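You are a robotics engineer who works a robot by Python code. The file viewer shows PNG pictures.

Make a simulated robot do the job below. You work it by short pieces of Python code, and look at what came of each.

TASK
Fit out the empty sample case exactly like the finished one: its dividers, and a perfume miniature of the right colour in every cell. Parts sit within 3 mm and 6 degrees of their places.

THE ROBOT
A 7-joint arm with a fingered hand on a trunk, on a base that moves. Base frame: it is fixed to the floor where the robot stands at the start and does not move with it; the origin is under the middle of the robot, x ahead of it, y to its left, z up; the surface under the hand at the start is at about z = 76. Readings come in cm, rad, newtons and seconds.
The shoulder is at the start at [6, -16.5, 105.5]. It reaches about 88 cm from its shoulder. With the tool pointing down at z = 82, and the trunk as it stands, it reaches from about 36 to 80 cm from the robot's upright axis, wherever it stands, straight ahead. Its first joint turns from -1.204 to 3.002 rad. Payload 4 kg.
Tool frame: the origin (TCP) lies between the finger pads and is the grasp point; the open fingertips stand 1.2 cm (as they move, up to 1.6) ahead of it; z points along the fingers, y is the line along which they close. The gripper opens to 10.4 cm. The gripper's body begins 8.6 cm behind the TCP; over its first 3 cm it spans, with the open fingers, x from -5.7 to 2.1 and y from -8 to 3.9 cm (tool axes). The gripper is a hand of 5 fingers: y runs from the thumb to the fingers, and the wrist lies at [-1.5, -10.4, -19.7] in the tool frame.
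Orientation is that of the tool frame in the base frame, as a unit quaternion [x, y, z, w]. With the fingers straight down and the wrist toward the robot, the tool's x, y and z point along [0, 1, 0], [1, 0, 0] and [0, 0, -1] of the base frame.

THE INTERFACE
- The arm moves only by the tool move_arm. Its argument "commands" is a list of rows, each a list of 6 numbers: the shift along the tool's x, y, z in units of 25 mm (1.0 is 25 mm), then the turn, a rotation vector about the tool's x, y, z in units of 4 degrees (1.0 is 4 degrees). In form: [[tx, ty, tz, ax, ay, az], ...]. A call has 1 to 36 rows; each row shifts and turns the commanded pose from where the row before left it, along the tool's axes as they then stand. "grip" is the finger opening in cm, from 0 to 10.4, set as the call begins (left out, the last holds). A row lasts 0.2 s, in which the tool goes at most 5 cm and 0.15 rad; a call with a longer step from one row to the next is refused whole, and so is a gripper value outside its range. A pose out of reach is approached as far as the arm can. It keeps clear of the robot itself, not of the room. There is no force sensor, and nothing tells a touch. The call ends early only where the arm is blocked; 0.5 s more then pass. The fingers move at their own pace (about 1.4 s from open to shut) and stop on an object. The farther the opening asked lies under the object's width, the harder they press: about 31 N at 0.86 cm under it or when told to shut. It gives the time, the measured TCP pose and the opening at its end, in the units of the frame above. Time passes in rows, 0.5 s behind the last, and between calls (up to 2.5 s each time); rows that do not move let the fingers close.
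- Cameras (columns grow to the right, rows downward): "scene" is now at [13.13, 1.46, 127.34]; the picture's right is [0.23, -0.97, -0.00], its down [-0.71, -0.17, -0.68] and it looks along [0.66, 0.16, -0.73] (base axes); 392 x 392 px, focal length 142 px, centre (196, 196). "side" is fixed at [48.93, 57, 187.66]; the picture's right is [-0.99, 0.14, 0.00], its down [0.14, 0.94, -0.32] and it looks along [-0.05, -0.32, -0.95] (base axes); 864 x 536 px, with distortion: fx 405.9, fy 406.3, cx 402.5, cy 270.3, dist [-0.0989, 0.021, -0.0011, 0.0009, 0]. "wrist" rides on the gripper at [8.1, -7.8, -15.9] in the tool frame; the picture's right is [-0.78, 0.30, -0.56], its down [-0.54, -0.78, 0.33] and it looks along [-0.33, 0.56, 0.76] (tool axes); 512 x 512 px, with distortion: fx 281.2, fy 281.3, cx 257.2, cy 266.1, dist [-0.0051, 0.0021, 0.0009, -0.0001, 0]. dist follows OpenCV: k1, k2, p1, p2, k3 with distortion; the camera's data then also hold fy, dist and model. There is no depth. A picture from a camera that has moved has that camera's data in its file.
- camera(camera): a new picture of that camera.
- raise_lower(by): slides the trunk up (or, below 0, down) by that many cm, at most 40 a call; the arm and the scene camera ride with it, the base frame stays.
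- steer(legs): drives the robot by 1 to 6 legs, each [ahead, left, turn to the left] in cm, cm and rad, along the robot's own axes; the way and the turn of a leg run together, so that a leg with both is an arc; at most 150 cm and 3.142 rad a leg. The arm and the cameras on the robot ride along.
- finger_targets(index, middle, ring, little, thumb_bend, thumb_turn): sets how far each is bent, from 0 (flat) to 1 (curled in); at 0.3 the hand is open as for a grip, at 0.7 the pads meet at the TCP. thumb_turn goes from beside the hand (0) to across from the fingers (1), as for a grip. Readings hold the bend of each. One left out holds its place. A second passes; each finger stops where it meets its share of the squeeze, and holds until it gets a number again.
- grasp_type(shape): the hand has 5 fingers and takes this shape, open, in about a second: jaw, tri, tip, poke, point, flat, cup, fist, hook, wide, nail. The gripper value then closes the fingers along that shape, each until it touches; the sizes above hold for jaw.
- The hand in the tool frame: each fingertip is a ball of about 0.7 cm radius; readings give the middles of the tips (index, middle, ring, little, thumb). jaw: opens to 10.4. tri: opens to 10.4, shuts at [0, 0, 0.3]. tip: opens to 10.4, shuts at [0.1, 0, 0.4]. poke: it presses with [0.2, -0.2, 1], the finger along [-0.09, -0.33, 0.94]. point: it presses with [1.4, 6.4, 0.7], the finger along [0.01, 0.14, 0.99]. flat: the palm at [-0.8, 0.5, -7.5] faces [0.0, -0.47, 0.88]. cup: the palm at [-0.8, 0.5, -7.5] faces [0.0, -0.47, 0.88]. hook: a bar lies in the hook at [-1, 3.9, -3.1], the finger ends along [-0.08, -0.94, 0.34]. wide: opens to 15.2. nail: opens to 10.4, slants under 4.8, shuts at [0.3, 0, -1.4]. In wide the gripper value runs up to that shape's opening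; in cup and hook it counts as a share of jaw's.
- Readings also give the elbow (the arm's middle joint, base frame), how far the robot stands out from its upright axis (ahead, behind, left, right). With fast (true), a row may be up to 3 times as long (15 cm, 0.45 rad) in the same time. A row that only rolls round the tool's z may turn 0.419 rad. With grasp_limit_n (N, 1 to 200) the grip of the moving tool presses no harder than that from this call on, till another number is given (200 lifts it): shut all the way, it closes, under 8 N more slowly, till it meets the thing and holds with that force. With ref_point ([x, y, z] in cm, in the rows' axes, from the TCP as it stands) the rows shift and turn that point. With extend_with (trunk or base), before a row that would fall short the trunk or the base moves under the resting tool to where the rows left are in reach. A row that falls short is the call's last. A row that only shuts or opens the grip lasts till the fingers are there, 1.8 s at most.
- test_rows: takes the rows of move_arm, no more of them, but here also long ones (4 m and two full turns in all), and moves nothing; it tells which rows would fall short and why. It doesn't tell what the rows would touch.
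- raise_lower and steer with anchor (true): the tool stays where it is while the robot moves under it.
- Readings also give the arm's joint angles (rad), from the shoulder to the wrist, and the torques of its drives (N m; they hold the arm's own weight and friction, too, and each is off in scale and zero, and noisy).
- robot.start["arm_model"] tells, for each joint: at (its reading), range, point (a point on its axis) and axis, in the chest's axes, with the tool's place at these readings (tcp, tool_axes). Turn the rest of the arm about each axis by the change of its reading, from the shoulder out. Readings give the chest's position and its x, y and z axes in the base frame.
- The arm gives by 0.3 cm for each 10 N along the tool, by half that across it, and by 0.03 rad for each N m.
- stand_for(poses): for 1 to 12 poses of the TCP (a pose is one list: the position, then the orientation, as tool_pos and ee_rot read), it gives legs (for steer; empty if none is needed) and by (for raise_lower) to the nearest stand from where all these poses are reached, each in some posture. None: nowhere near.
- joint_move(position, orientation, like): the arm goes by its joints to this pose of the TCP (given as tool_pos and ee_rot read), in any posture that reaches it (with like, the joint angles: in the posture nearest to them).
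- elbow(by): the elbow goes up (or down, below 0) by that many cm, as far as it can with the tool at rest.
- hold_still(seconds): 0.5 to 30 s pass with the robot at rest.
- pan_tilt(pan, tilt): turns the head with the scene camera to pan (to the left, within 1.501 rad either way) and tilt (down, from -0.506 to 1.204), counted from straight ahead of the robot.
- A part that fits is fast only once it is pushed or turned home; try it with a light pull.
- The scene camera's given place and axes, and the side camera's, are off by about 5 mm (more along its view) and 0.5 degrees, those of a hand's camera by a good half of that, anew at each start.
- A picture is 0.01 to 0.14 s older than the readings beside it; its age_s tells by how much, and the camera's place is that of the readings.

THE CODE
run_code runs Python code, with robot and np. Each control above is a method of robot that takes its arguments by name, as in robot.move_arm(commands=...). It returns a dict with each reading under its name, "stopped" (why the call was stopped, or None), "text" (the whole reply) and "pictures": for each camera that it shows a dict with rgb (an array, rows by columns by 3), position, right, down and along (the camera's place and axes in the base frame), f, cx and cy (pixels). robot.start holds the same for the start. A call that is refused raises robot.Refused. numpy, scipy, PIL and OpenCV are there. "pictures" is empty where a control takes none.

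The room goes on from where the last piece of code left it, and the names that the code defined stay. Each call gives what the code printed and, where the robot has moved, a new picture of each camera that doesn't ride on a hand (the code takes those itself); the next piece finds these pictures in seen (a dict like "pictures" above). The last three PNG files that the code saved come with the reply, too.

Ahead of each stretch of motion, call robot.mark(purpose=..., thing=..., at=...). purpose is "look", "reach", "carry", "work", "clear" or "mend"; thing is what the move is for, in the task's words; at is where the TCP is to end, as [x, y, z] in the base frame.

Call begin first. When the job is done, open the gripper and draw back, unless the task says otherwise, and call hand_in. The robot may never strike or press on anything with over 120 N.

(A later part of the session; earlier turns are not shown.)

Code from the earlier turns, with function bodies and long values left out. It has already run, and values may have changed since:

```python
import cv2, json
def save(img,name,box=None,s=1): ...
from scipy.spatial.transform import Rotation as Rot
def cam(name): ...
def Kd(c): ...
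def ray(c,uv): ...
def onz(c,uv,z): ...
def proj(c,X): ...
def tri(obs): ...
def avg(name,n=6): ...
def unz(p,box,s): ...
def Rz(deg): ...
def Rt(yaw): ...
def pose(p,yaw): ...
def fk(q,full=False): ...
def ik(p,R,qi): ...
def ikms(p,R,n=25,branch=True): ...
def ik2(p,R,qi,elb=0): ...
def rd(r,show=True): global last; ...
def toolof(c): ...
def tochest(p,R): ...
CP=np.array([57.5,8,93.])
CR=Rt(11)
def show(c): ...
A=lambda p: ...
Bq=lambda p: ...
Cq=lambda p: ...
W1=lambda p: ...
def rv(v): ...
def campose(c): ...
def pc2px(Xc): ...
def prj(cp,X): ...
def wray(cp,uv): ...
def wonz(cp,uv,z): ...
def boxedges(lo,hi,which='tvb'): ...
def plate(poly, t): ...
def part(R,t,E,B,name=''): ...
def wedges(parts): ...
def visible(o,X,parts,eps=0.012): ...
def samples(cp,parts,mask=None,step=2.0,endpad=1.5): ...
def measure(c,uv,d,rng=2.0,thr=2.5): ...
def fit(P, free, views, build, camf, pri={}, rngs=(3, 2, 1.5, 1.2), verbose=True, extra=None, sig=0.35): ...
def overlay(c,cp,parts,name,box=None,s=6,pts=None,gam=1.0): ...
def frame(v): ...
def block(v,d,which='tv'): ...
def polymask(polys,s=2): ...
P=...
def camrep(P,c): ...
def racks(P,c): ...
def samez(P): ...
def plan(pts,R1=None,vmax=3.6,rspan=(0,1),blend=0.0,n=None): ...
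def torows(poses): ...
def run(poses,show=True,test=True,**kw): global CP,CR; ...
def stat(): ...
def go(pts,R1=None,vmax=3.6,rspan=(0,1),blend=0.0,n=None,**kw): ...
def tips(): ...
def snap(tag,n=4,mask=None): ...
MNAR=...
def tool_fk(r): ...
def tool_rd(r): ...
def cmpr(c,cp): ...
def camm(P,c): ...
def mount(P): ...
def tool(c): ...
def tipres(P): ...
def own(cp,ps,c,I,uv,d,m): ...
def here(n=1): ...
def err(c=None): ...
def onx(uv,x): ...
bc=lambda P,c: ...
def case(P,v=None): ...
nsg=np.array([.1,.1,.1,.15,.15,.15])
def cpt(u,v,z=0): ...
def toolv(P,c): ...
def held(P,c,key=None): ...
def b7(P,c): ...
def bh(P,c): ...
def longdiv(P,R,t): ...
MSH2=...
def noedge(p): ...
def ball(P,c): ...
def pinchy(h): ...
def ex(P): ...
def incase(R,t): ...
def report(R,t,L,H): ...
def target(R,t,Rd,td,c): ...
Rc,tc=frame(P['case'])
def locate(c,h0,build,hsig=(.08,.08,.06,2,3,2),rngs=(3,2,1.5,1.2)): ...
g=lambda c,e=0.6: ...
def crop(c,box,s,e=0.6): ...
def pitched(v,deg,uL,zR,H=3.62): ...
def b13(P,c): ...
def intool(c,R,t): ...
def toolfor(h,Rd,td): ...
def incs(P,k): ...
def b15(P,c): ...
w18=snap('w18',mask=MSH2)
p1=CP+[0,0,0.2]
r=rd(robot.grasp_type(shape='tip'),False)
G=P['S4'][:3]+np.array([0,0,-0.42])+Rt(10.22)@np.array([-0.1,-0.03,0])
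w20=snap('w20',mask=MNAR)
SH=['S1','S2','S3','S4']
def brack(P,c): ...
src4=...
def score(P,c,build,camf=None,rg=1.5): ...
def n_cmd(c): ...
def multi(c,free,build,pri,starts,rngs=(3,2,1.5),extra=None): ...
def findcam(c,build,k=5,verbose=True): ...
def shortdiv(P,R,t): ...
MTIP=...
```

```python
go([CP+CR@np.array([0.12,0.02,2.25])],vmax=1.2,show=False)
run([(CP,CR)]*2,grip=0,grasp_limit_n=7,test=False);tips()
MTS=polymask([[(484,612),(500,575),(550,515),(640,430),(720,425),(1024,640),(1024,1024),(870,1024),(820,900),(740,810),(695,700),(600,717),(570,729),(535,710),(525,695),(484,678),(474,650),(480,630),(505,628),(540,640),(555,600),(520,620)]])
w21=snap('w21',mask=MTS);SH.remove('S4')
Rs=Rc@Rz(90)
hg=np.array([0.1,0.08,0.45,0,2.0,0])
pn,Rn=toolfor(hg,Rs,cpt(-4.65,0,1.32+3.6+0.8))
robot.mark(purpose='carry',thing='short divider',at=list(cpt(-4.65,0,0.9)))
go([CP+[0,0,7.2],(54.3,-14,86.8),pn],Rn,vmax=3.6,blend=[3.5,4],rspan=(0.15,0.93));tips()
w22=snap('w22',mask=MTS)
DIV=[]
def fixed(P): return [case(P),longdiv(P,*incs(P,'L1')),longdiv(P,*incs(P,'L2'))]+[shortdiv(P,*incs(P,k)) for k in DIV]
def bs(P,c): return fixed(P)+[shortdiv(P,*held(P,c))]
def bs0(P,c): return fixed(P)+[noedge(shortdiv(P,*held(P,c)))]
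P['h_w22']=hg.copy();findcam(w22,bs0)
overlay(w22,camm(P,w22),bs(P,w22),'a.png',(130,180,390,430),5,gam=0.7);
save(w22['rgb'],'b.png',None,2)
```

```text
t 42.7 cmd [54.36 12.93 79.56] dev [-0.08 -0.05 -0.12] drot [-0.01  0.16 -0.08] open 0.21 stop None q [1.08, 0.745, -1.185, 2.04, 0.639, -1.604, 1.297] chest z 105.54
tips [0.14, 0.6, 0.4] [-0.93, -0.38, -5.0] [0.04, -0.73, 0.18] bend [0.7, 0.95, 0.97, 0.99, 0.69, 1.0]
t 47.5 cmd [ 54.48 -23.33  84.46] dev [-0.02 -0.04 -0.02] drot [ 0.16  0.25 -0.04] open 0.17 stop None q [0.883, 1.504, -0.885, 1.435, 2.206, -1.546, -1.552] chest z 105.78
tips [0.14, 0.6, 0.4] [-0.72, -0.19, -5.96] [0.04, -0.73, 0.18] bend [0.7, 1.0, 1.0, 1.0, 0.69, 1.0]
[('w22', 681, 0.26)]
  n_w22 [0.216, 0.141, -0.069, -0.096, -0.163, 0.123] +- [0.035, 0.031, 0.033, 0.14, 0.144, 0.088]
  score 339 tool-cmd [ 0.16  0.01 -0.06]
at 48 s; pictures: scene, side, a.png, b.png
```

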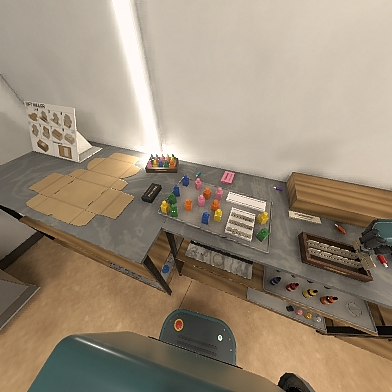

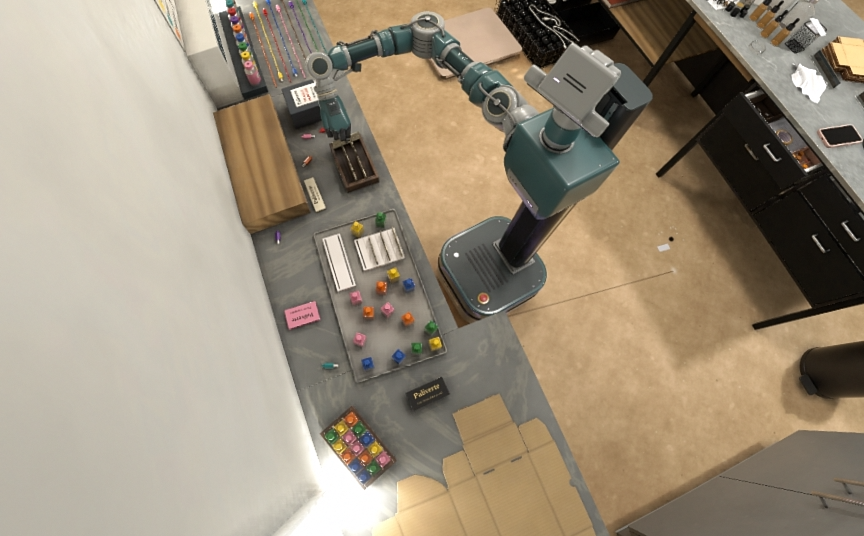

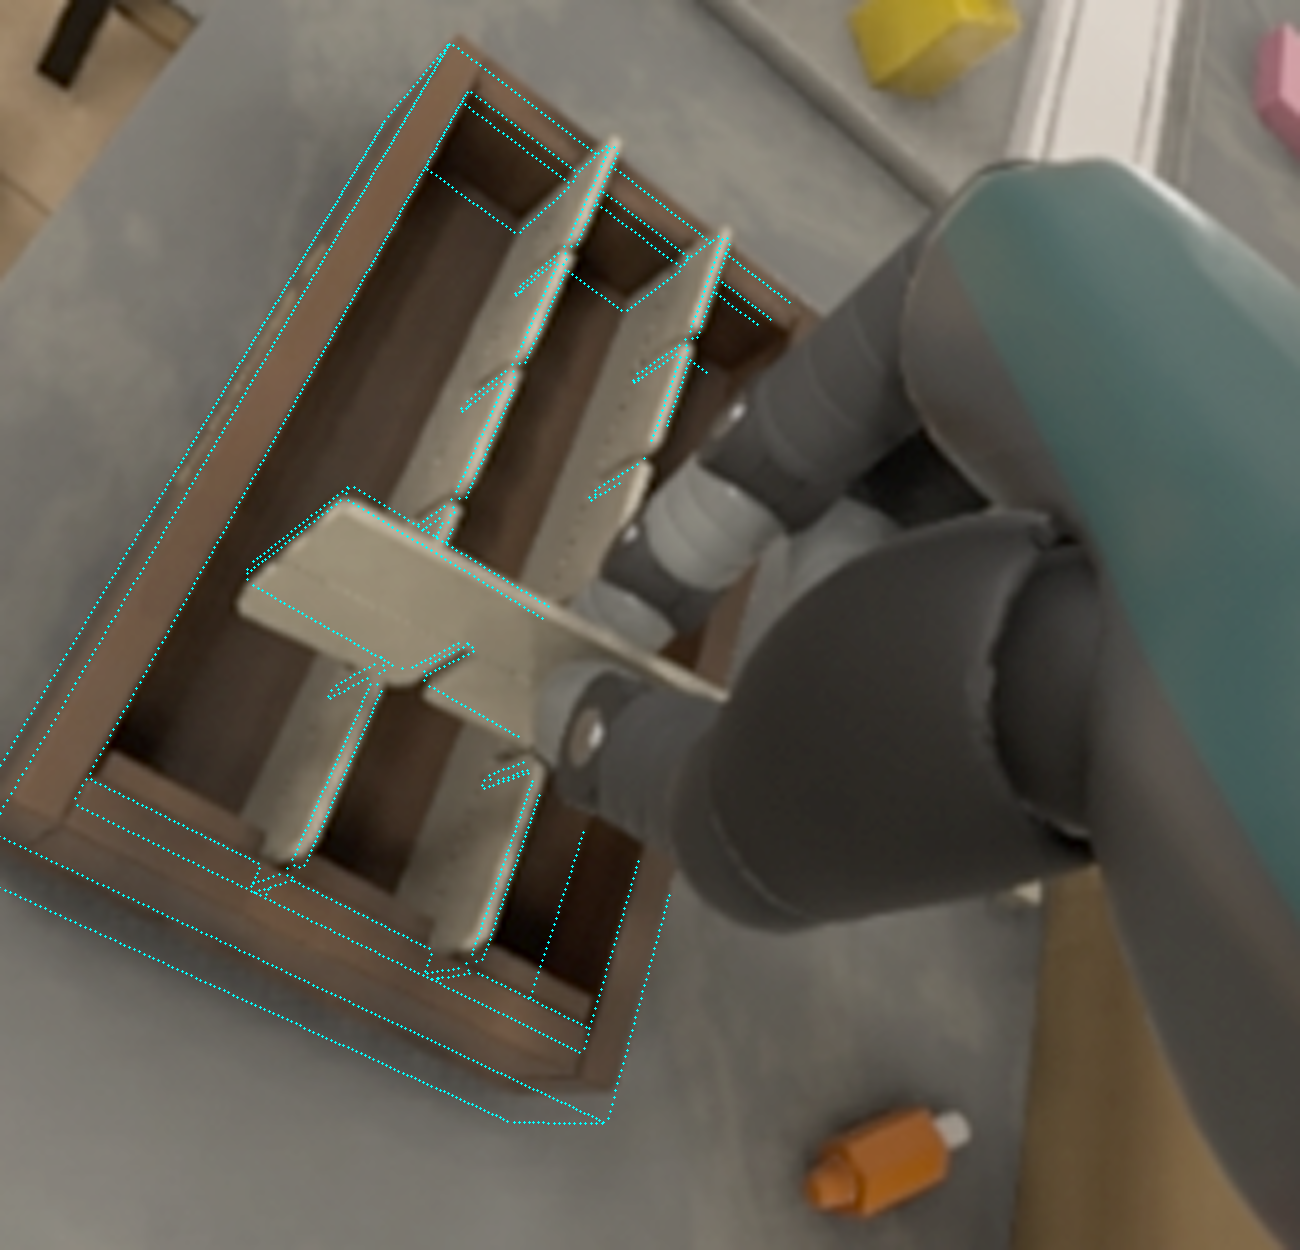

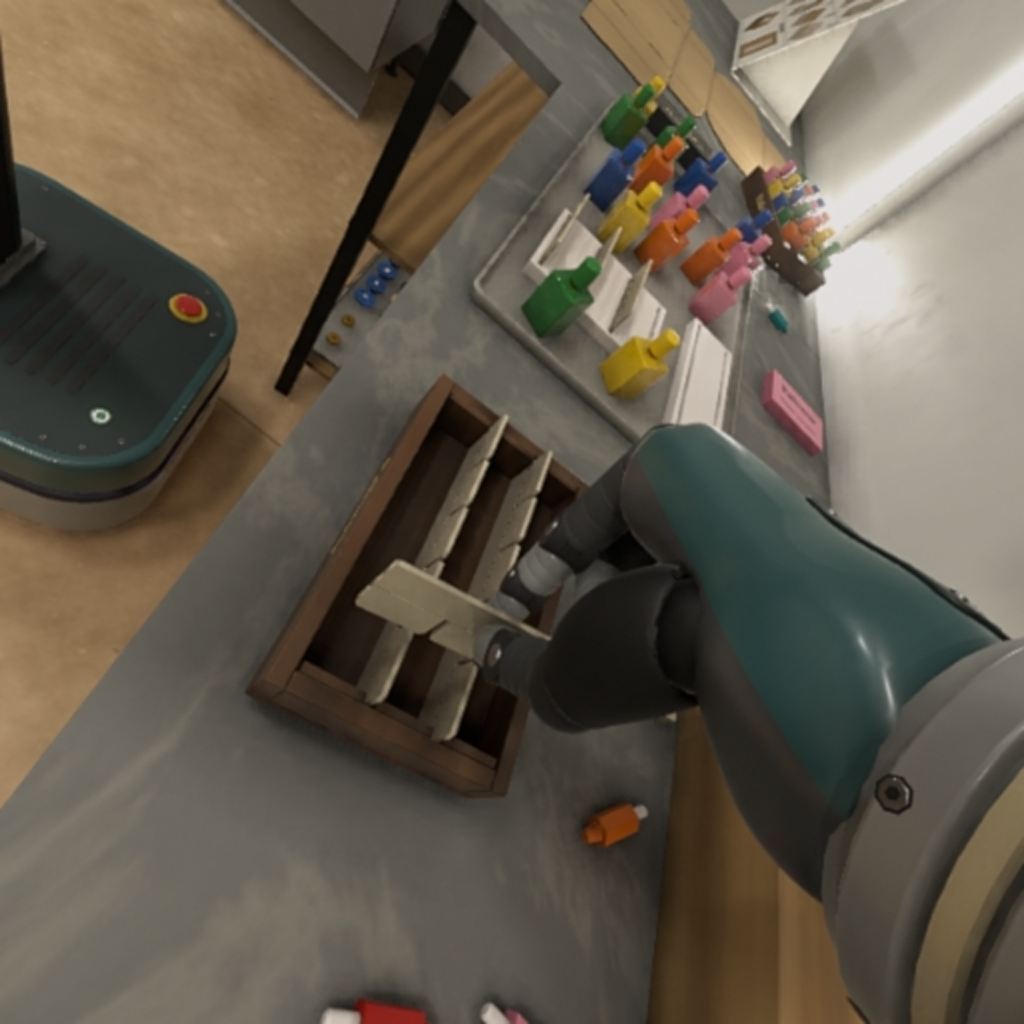

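```python
nb=P['n_w22'].copy()
s=multi(w22,['n_w22'],bs0,{'n_w22':(0,nsg*np.array([4,4,2,1.5,1.5,1.5]))},[{'n_w22':nb+np.r_[Rc@[du,dv,0],0,0,0]} for du in(-.5,-.35,-.2) for dv in(-.1,0,.1)])
print(s,P['n_w22'],Rc.T@(toolv(P,w22)[0]-CP))
hs=np.array([.08,.12,.08,4,4,4])
s=multi(w22,['h_w22'],bs,{'h_w22':(hg,hs)},[{'h_w22':hg+[0,0,0,a,b,0]} for a in(0,3,6) for b in(0,4)])
fit(P,['n_w22','h_w22',('SD',[4])],[w22],bs,camm,pri={'n_w22':(0,nsg*np.array([4,4,2,1.5,1.5,1.5])),'h_w22':(hg,hs)},rngs=(2,1.5,1.2))
def reportS(R,t):
    Rr,tr=incase(R,t)
    print('notch mouths',tr+Rr@[1.55,0,-3.62],tr+Rr@[-1.55,0,-3.62],'top mid',tr,'rot',np.degrees(Rot.from_matrix(Rr@Rz(-90)).as_rotvec()))
reportS(*held(P,w22))
overlay(w22,camm(P,w22),bs(P,w22),'a.png',(115,180,310,410),6,gam=0.7);
save(crop(w22,(170,270,290,345),11,0.8),'b.png')
```

```text
402.19329235579005 [ 0.36 -0.42 -0.04  0.25 -0.01  0.25] [-0.53 -0.15 -0.01]
[('w22', 747, 0.25)]
  n_w22 [0.372, -0.408, -0.04, 0.195, 0.042, 0.235] +- [0.04, 0.032, 0.036, 0.151, 0.165, 0.091]
  h_w22 [0.212, 0.194, 0.506, 3.886, 6.65, 0.669] +- [0.031, 0.023, 0.064, 0.414, 0.289, 0.25]
  SD [9.0, 0.2, 3.6, 0.25, 24.558] +- [2.457]
notch mouths [-5.46  1.44  2.14] [-5.23 -1.65  2.18] top mid [-5.08 -0.04  5.77] rot [-0.94  4.33  4.17]
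at 48 s; pictures: a.png, b.png
```

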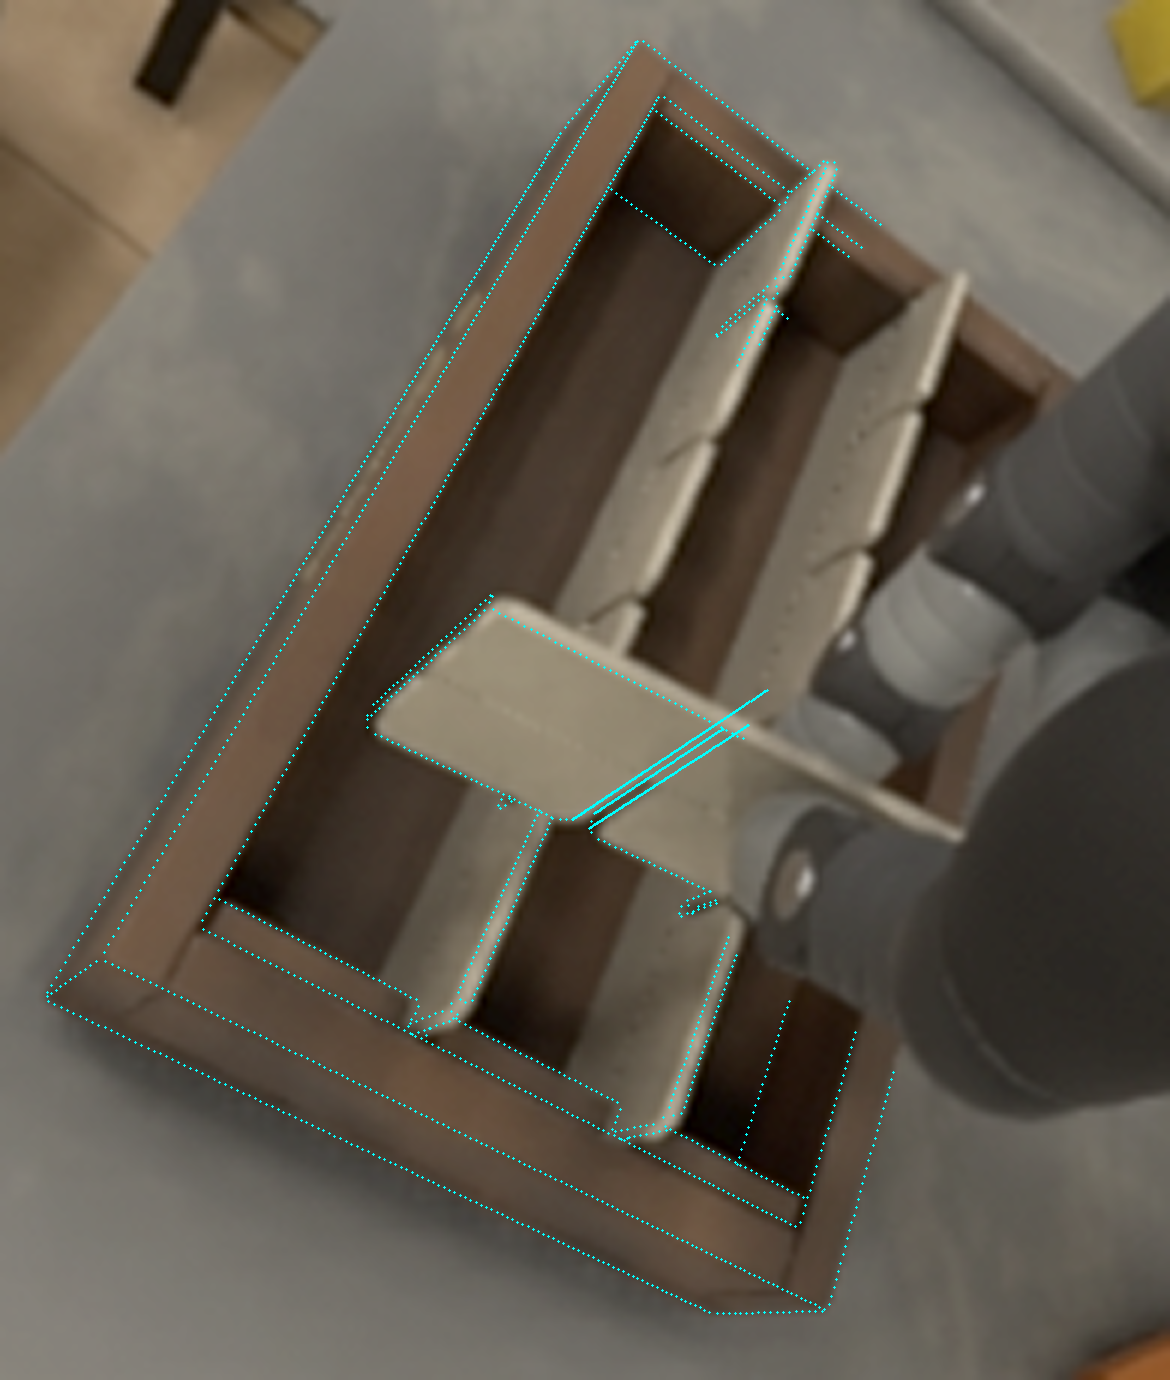

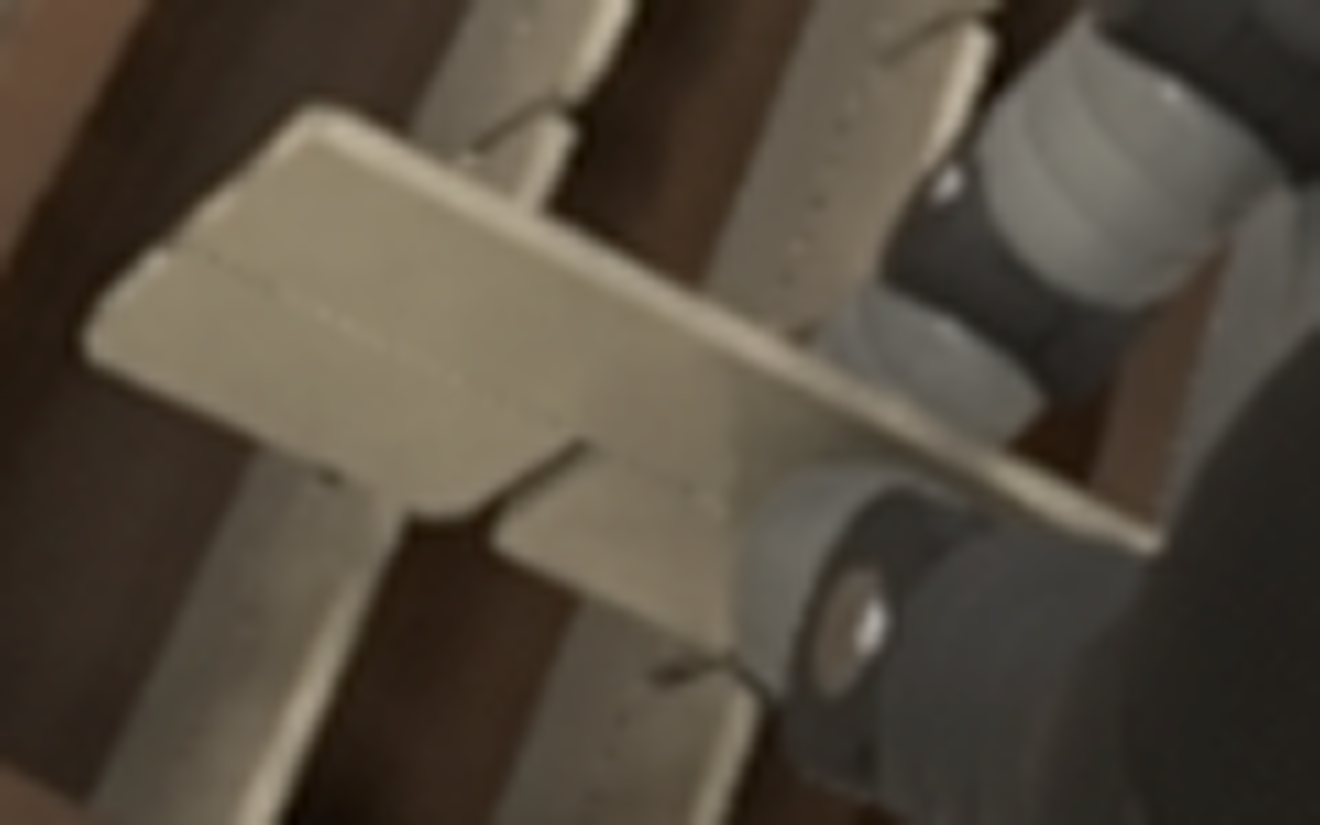

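```python
P['SD'][4]=1.85
def polymask(polys,s=2,dil=7):
    m=np.zeros((512,512),np.uint8)
    for p in polys: cv2.fillPoly(m,[np.round(np.array(p)/s).astype(np.int32)],1)
    return cv2.dilate(m,np.ones((dil,dil),np.uint8))>0
MTS=polymask([[(497,597),(503,578),(550,515),(640,430),(720,425),(1024,640),(1024,1024),(870,1024),(820,900),(740,810),(695,700),(600,722),(570,729),(535,710),(525,695),(484,678),(474,650),(480,632),(503,628),(520,636),(548,646),(556,625),(560,595),(530,612),(520,610)]],dil=3)
w22['mask']=MTS
hg=np.array([0.15,0.15,0.48,3,6,0])
s=multi(w22,['h_w22'],bs,{'h_w22':(hg,hs)},[{'h_w22':hg+[0,0,0,a,b,c_]} for a in(-1.5,1.5) for b in(-1.5,1.5) for c_ in(-2,2)])
npri=(0,nsg*np.array([4,4,2,1.5,1.5,1.5]))
fit(P,['n_w22','h_w22',('L1',[0,1,4]),('L2',[0,1,4])],[w22],bs,camm,pri={'n_w22':npri,'h_w22':(hg,hs),'L1':([0,1.55,1.32,0,0,0],np.array([.05,.03,.1,.3,1,1])),'L2':([0,-1.55,1.32,0,0,0],np.array([.05,.03,.1,.3,1,1]))},rngs=(2,1.5,1.2))
reportS(*held(P,w22));print(pinchy(P['h_w22']))
overlay(w22,camm(P,w22),bs(P,w22),'a.png',(115,180,310,410),6,gam=0.7);
overlay(w22,camm(P,w22),bs(P,w22),'b.png',(170,265,290,375),11,gam=0.8);
```

```text
[('w22', 962, 0.27)]
  n_w22 [0.363, -0.425, -0.049, 0.285, 0.017, 0.213] +- [0.041, 0.03, 0.037, 0.142, 0.166, 0.085]
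  h_w22 [0.221, 0.203, 0.533, 4.206, 6.79, 0.544] +- [0.035, 0.023, 0.068, 0.415, 0.281, 0.74]
  L1 [-0.008, 1.565, 1.343, -0.052, -0.041, -0.07] +- [0.033, 0.012, 0.854]
  L2 [-0.055, -1.543, 1.32, 0.0, -0.507, 0.0] +- [0.034, 0.014, 0.898]
notch mouths [-5.47  1.45  2.17] [-5.23 -1.64  2.21] top mid [-5.07 -0.03  5.8 ] rot [-0.88  4.43  4.47]
0.12696557199392067
at 48 s; pictures: a.png, b.png
```

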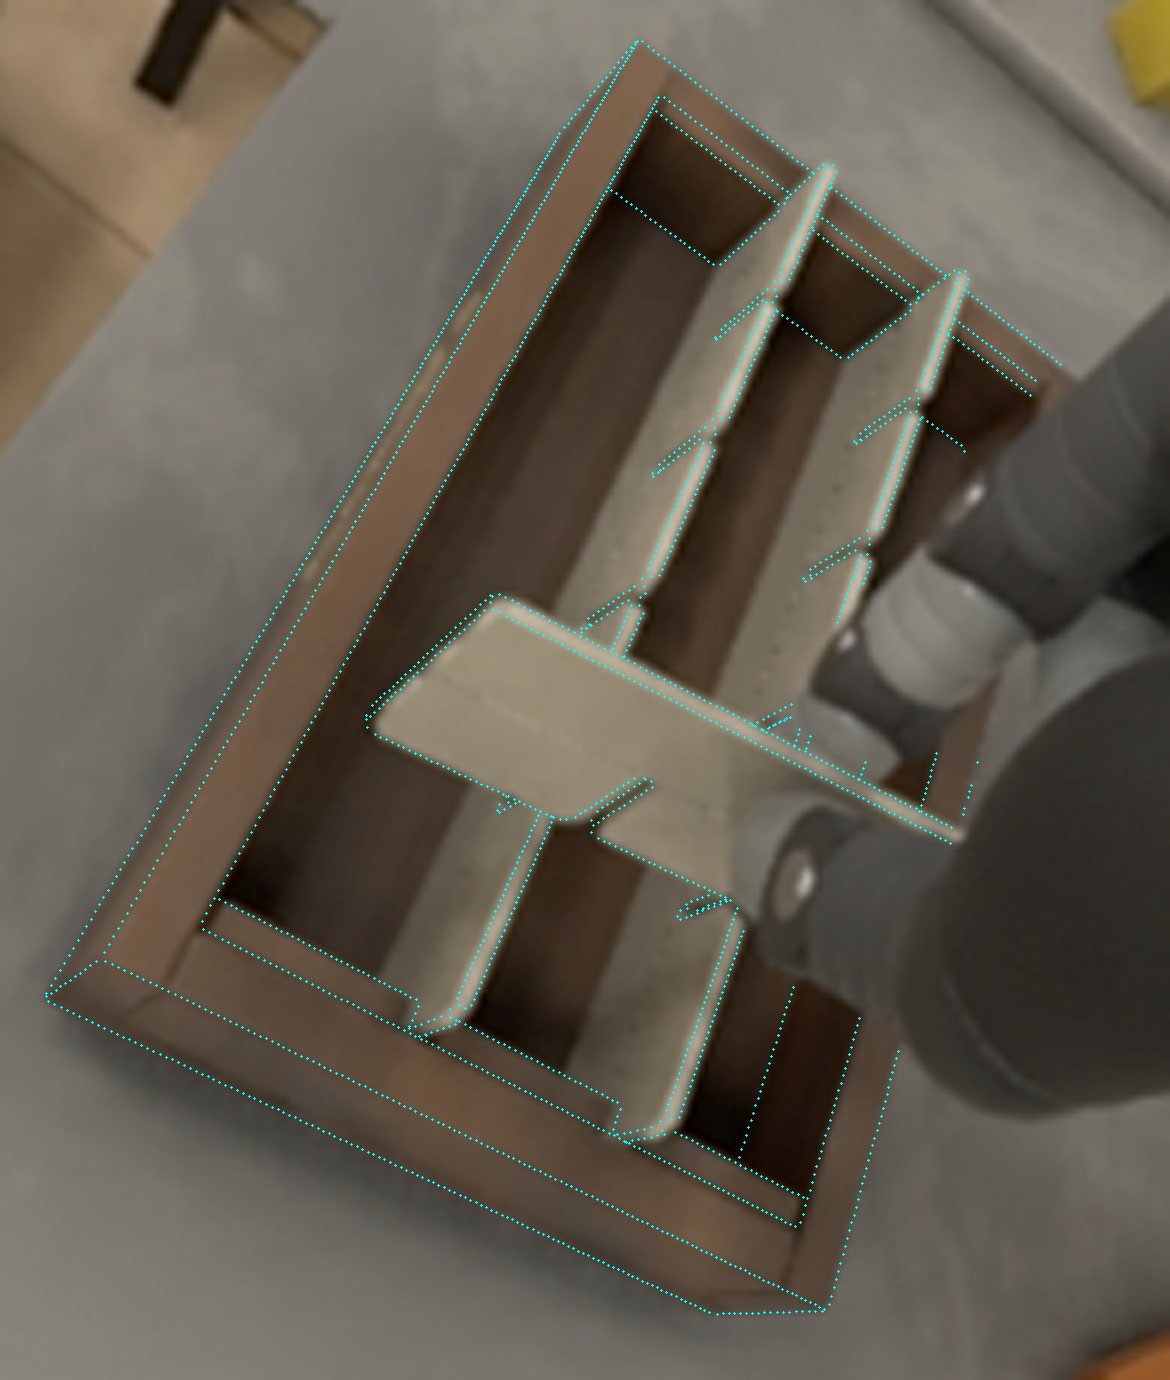

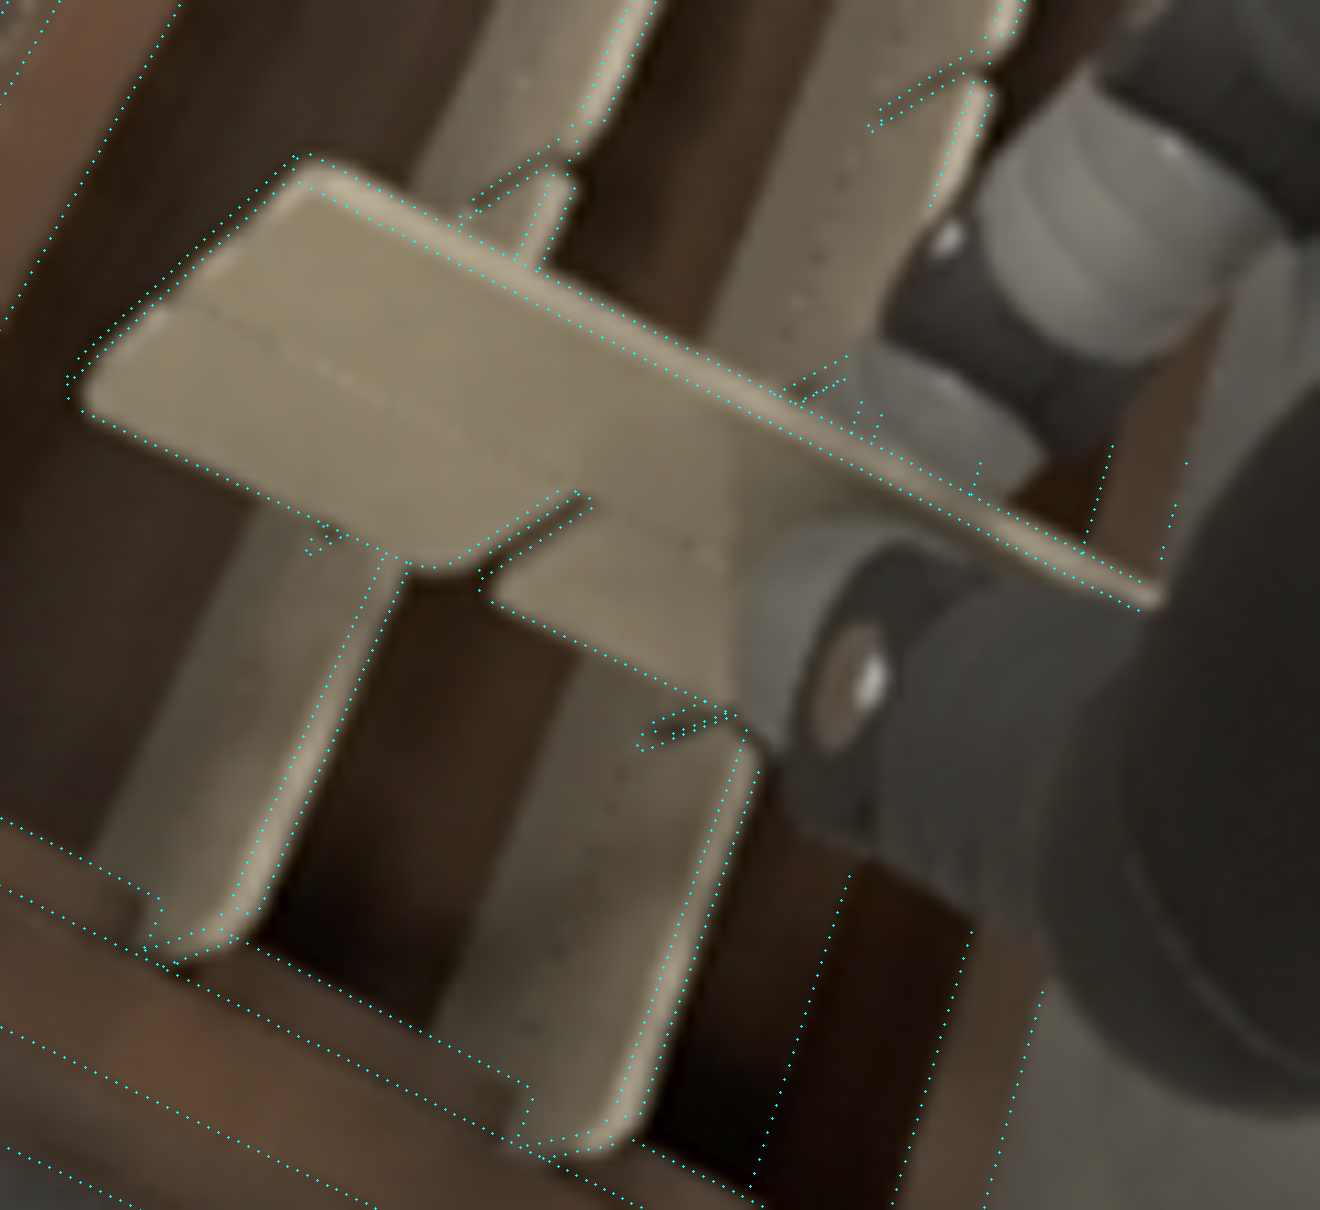

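```python
P['SD'][0]=8.92
def ins_target(c,u,v,depth):
    return target(*held(P,c),Rs,cpt(u,v,1.33+3.62-depth),c)
def glide(c,u,v,depths,first=2):
    T=[ins_target(c,u,v,d) for d in depths];w=Rot.from_matrix(CR.T@T[0][1]).as_rotvec()
    pre=[(CP+(T[0][0]-CP)*s,CR@rv(w*s)) for s in ([0.55] if first==2 else [])]
    return run(pre+T,test=False)
glide(w22,-4.68,0.01,[-0.45,-0.1,0.4,0.9])
def relocate(c,prev,build,hsig=(.05,.08,.05,3,3,3)):
    t=c['tag'];h0=P['h_'+prev['tag']].copy();P['h_'+t]=h0.copy()
    n0=n_cmd(c);n0[:3]+=toolv(P,prev)[0]-prev['cmd'][0]
    b0=lambda P,c:build(P,c)[:-1]+[noedge(build(P,c)[-1])]
    multi(c,['n_'+t],b0,{'n_'+t:npri},[{'n_'+t:n0+np.r_[d,0,0,0]} for d in([0,0,0],[0,0,.15],[.08,.08,0],[-.08,-.08,0])])
    multi(c,['h_'+t],build,{'h_'+t:(h0,np.array(hsig))},[{'h_'+t:h0+[0,0,0,a,b,0]} for a,b in((0,0),(2,0),(-2,0),(0,2.5),(0,-2.5))])
    fit(P,['n_'+t,'h_'+t],[c],build,camm,pri={'n_'+t:npri,'h_'+t:(h0,np.array(hsig))},rngs=(1.5,1.2))
    print('  tool-cmd',Rc.T@(toolv(P,c)[0]-c['cmd'][0]))
w23=snap('w23',mask=MTS);relocate(w23,w22,bs);reportS(*held(P,w23))
overlay(w23,camm(P,w23),bs(P,w23),'a.png',(150,240,310,400),8,gam=0.8);
```

```text
t 48.8 cmd [ 54.32 -22.93  82.7 ] dev [0.11 0.06 0.  ] drot [ 0.24  0.09 -0.14] open 0.21 stop None q [0.822, 1.522, -0.916, 1.414, 2.314, -1.457, -1.569] chest z 105.78
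[('w23', 964, 0.25)]
  n_w23 [0.142, -0.508, -0.13, 0.271, -0.334, 0.347] +- [0.032, 0.025, 0.032, 0.129, 0.142, 0.077]
  h_w23 [0.174, 0.189, 0.515, 6.944, 7.62, -2.228] +- [0.024, 0.021, 0.044, 0.473, 0.393, 0.846]
  tool-cmd [-0.48 -0.15 -0.07]
notch mouths [-4.79  1.69  0.41] [-4.64 -1.4   0.29] top mid [-4.67  0.01  3.96] rot [2.18 0.72 2.68]
at 49 s; pictures: scene, side, a.png
```

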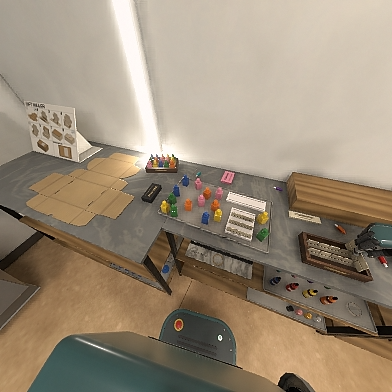

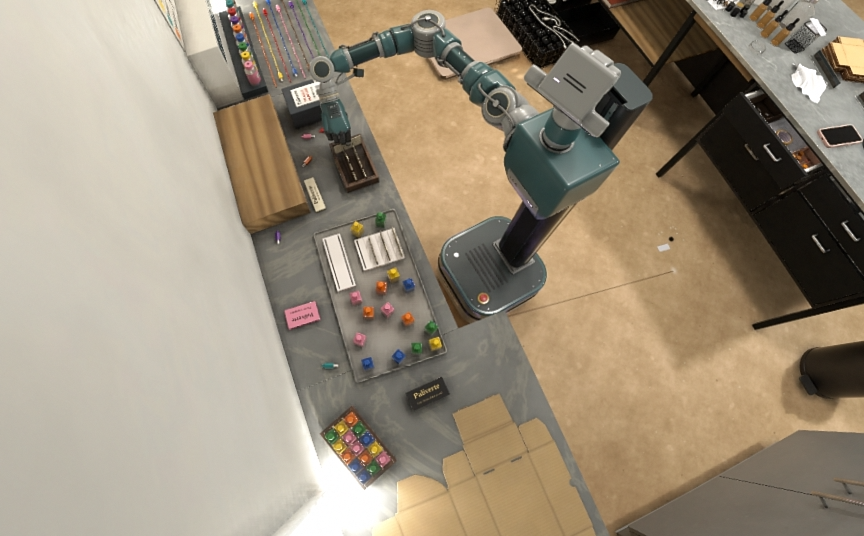

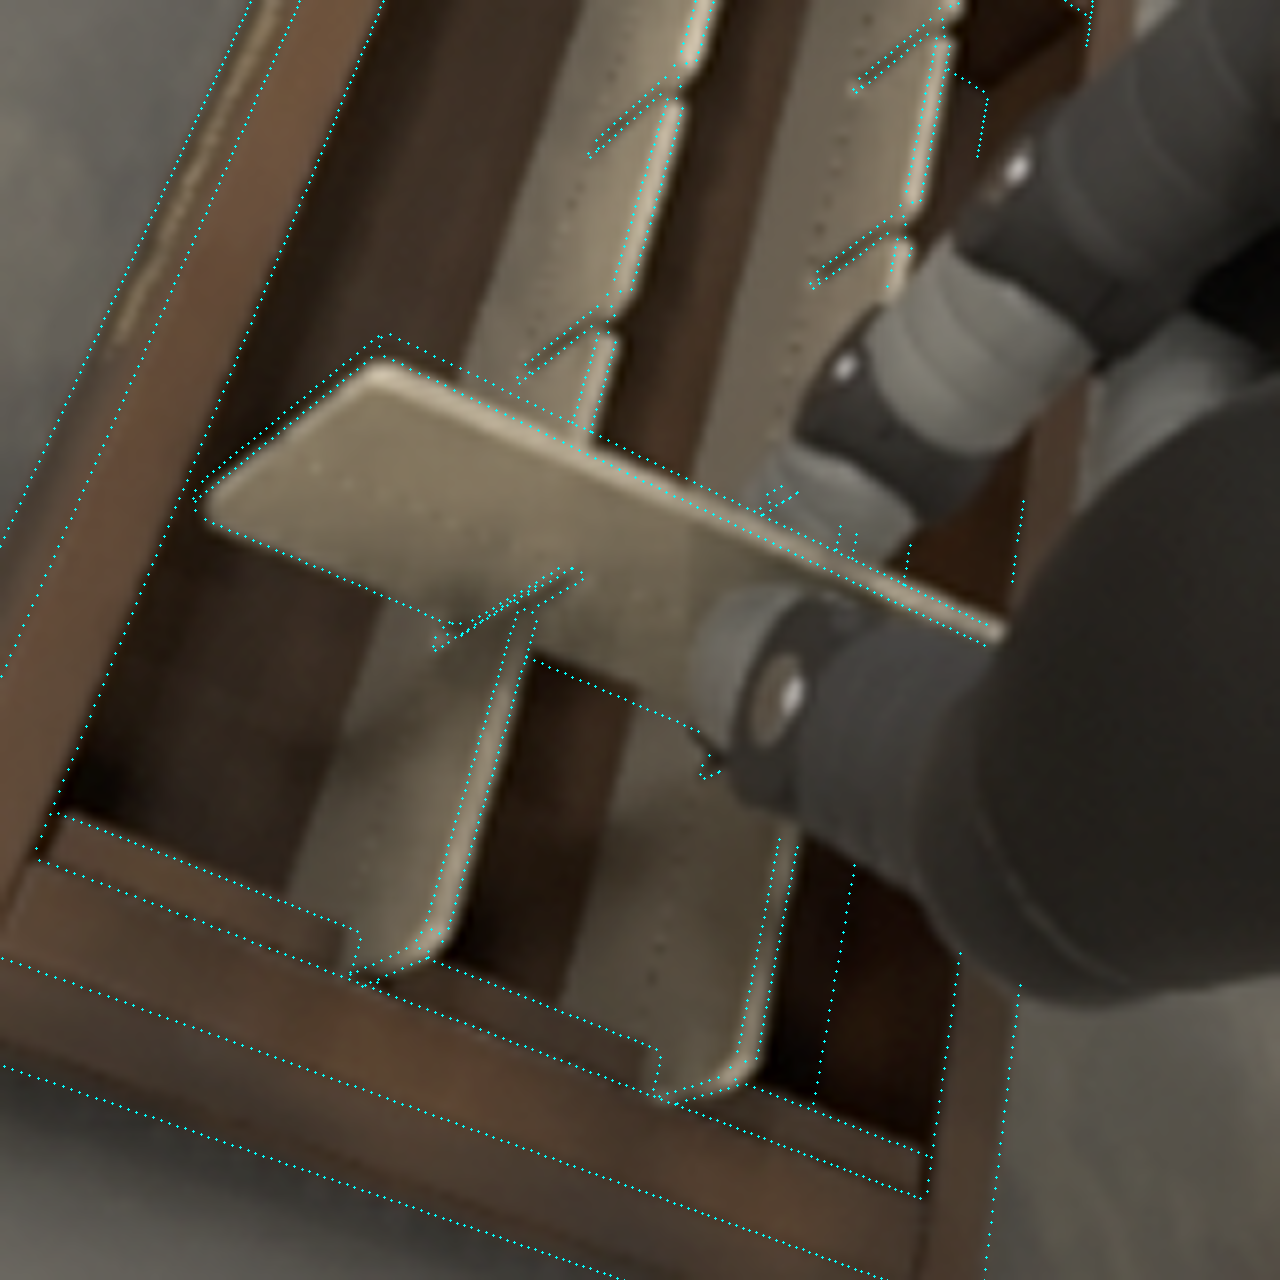

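```python
src5=r'''
_samples0=samples if '_samples0' not in globals() else _samples0
def hits(o,D,p):
    ol=(o-p['t'])@p['R'];Dl=D@p['R'];Dl=np.where(np.abs(Dl)<1e-9,1e-9,Dl);h=np.zeros(len(D),bool)
    for lo,hi in p['B']:
        a=(lo-ol)/Dl;b=(hi-ol)/Dl
        h|=np.minimum(a,b).max(1)<np.maximum(a,b).min(1)
    return h
def samples(cp,parts,mask=None,step=2.0,endpad=1.5):
    I,S,uv,d=_samples0(cp,parts,mask,step,endpad)
    keep=np.ones(len(I),bool);k=0
    for p in parts:
        n=len(p['E'])
        if p.get('sil') and n:
            j=np.where((I>=k)&(I<k+n))[0]
            if len(j):
                nn=np.c_[-d[j,1],d[j,0]]*0.25
                keep[j]=hits(cp[0],wray(cp,uv[j]+nn),p)^hits(cp[0],wray(cp,uv[j]-nn),p)
        k+=n
    return I[keep],S[keep],uv[keep],d[keep]
def sil(p): return dict(p,sil=True)
'''
exec(src5)
def bs(P,c): return fixed(P)+[sil(shortdiv(P,*held(P,c)))]
hg=np.array([0.17,0.17,0.48,4,6.5,0.5])
for c in(w22,w23):
    k='h_'+c['tag'];P[k]=hg.copy()
    fit(P,[k],[c],bs,camm,pri={k:(hg,np.array([.08,.1,.08,4,4,4]))},rngs=(3,2,1.5,1.2));reportS(*held(P,c))
overlay(w23,camm(P,w23),bs(P,w23),'a.png',(150,240,310,400),8,gam=0.8);
```

```text
[('w22', 915, 0.28)]
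  h_w22 [0.252, 0.156, 0.511, 4.66, 7.046, -0.266] +- [0.036, 0.023, 0.069, 0.483, 0.312, 0.838]
notch mouths [-5.47  1.45  2.17] [-5.2  -1.64  2.17] top mid [-5.04 -0.07  5.78] rot [-0.11  4.72  4.94]
[('w23', 938, 0.23)]
  h_w23 [0.188, 0.164, 0.493, 9.368, 5.098, -1.646] +- [0.035, 0.024, 0.07, 0.451, 0.311, 0.87]
notch mouths [-4.68  1.62  0.36] [-4.41 -1.47  0.29] top mid [-4.65 -0.02  3.94] rot [ 1.4  -1.79  5.06]
at 49 s; pictures: a.png
```

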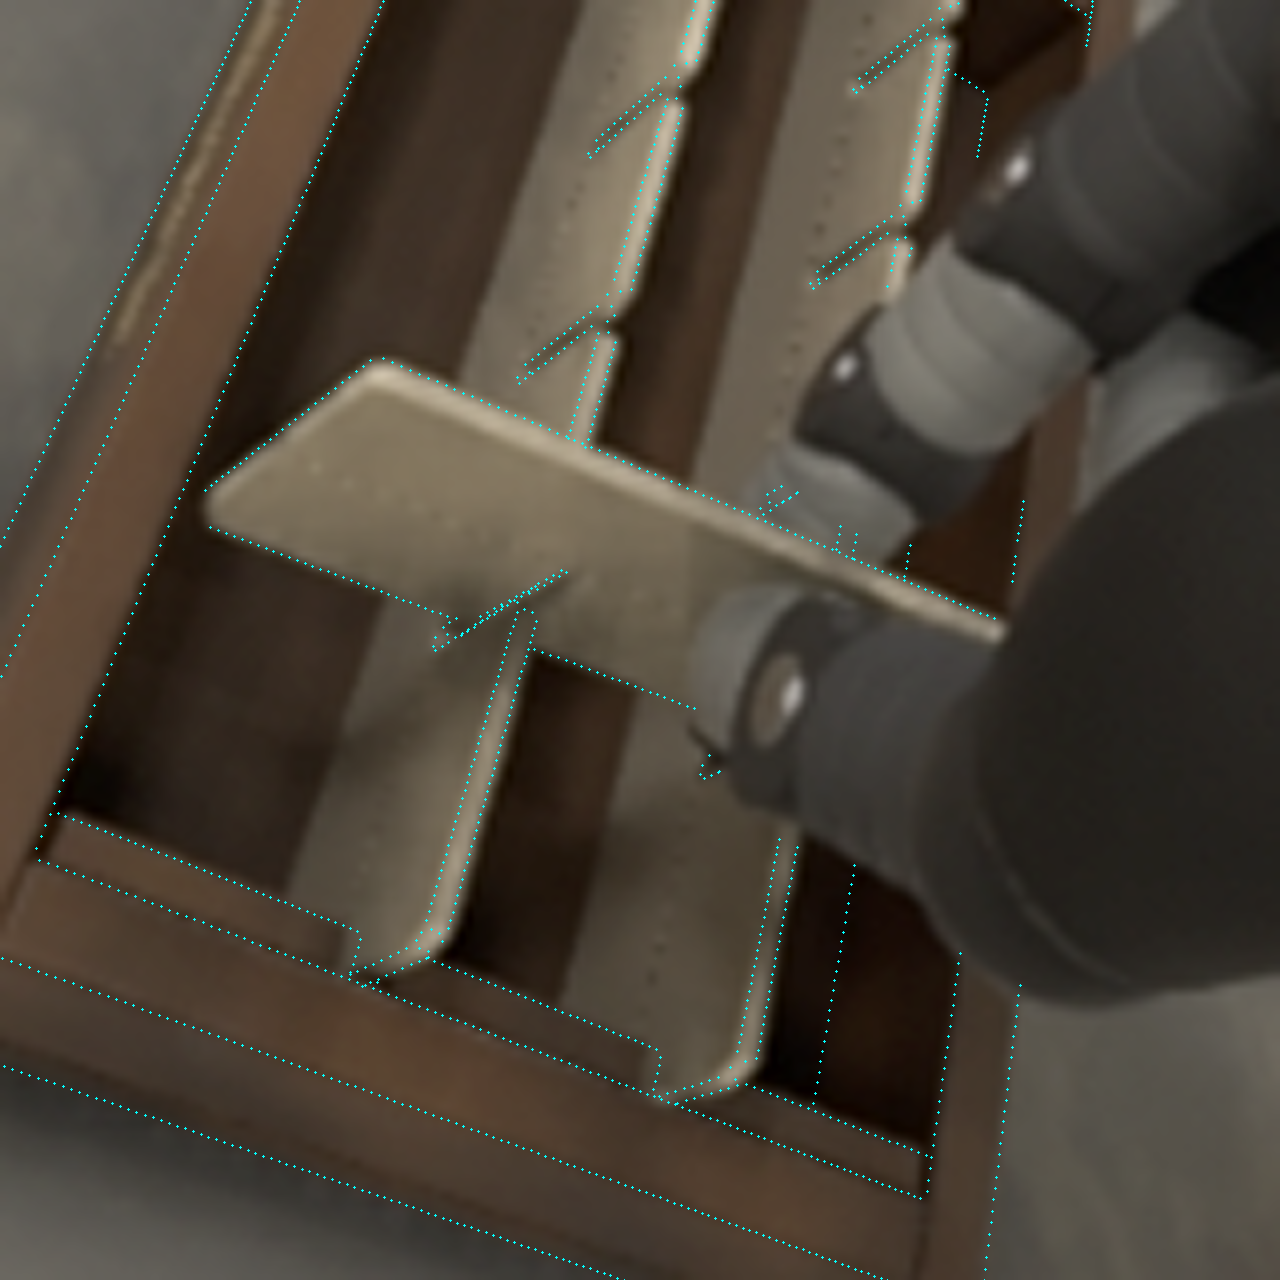

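```python
def relocate(c,prev,build,hsig=(.07,.08,.07,4,4,4)):
    t=c['tag'];h0=P['h_'+prev['tag']].copy();P['h_'+t]=h0.copy()
    n0=n_cmd(c);n0[:3]+=toolv(P,prev)[0]-prev['cmd'][0]
    b0=lambda P,c:build(P,c)[:-1]+[noedge(build(P,c)[-1])]
    multi(c,['n_'+t],b0,{'n_'+t:npri},[{'n_'+t:n0+np.r_[d,0,0,0]} for d in([0,0,0],[0,0,.15],[.08,.08,0],[-.08,-.08,0])])
    multi(c,['h_'+t],build,{'h_'+t:(h0,np.array(hsig))},[{'h_'+t:h0+[0,0,0,a,b,0]} for a,b in((0,0),(4,0),(-4,0),(0,3),(0,-3))],rngs=(4,3,2,1.5))
    fit(P,['n_'+t,'h_'+t],[c],build,camm,pri={'n_'+t:npri,'h_'+t:(h0,np.array(hsig))},rngs=(1.5,1.2))
    print('  tool-cmd',Rc.T@(toolv(P,c)[0]-c['cmd'][0]))
glide(w23,-4.68,0.01,[1.15,1.5])
w24=snap('w24',mask=MTS);relocate(w24,w23,bs);reportS(*held(P,w24))
overlay(w24,camm(P,w24),bs(P,w24),'a.png',(150,240,310,400),8,gam=0.8);
```

```text
t 49.7 cmd [ 54.31 -23.    82.21] dev [ 0.05 -0.   -0.06] drot [ 0.11  0.29 -0.1 ] open 0.23 stop None q [0.792, 1.58, -0.935, 1.487, 2.325, -1.33, -1.531] chest z 105.78
[('w24', 973, 0.26)]
  n_w24 [0.21, -0.401, 0.058, -0.04, 0.046, 0.368] +- [0.032, 0.025, 0.034, 0.133, 0.15, 0.082]
  h_w24 [0.205, 0.177, 0.503, 9.169, 4.993, -1.757] +- [0.031, 0.022, 0.061, 0.469, 0.302, 0.904]
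  tool-cmd [-0.53 -0.1   0.02]
notch mouths [-4.72  1.64 -0.05] [-4.73 -1.46 -0.08] top mid [-4.72  0.06  3.56] rot [ 0.46  0.11 -0.06]
at 50 s; pictures: scene, side, a.png
```

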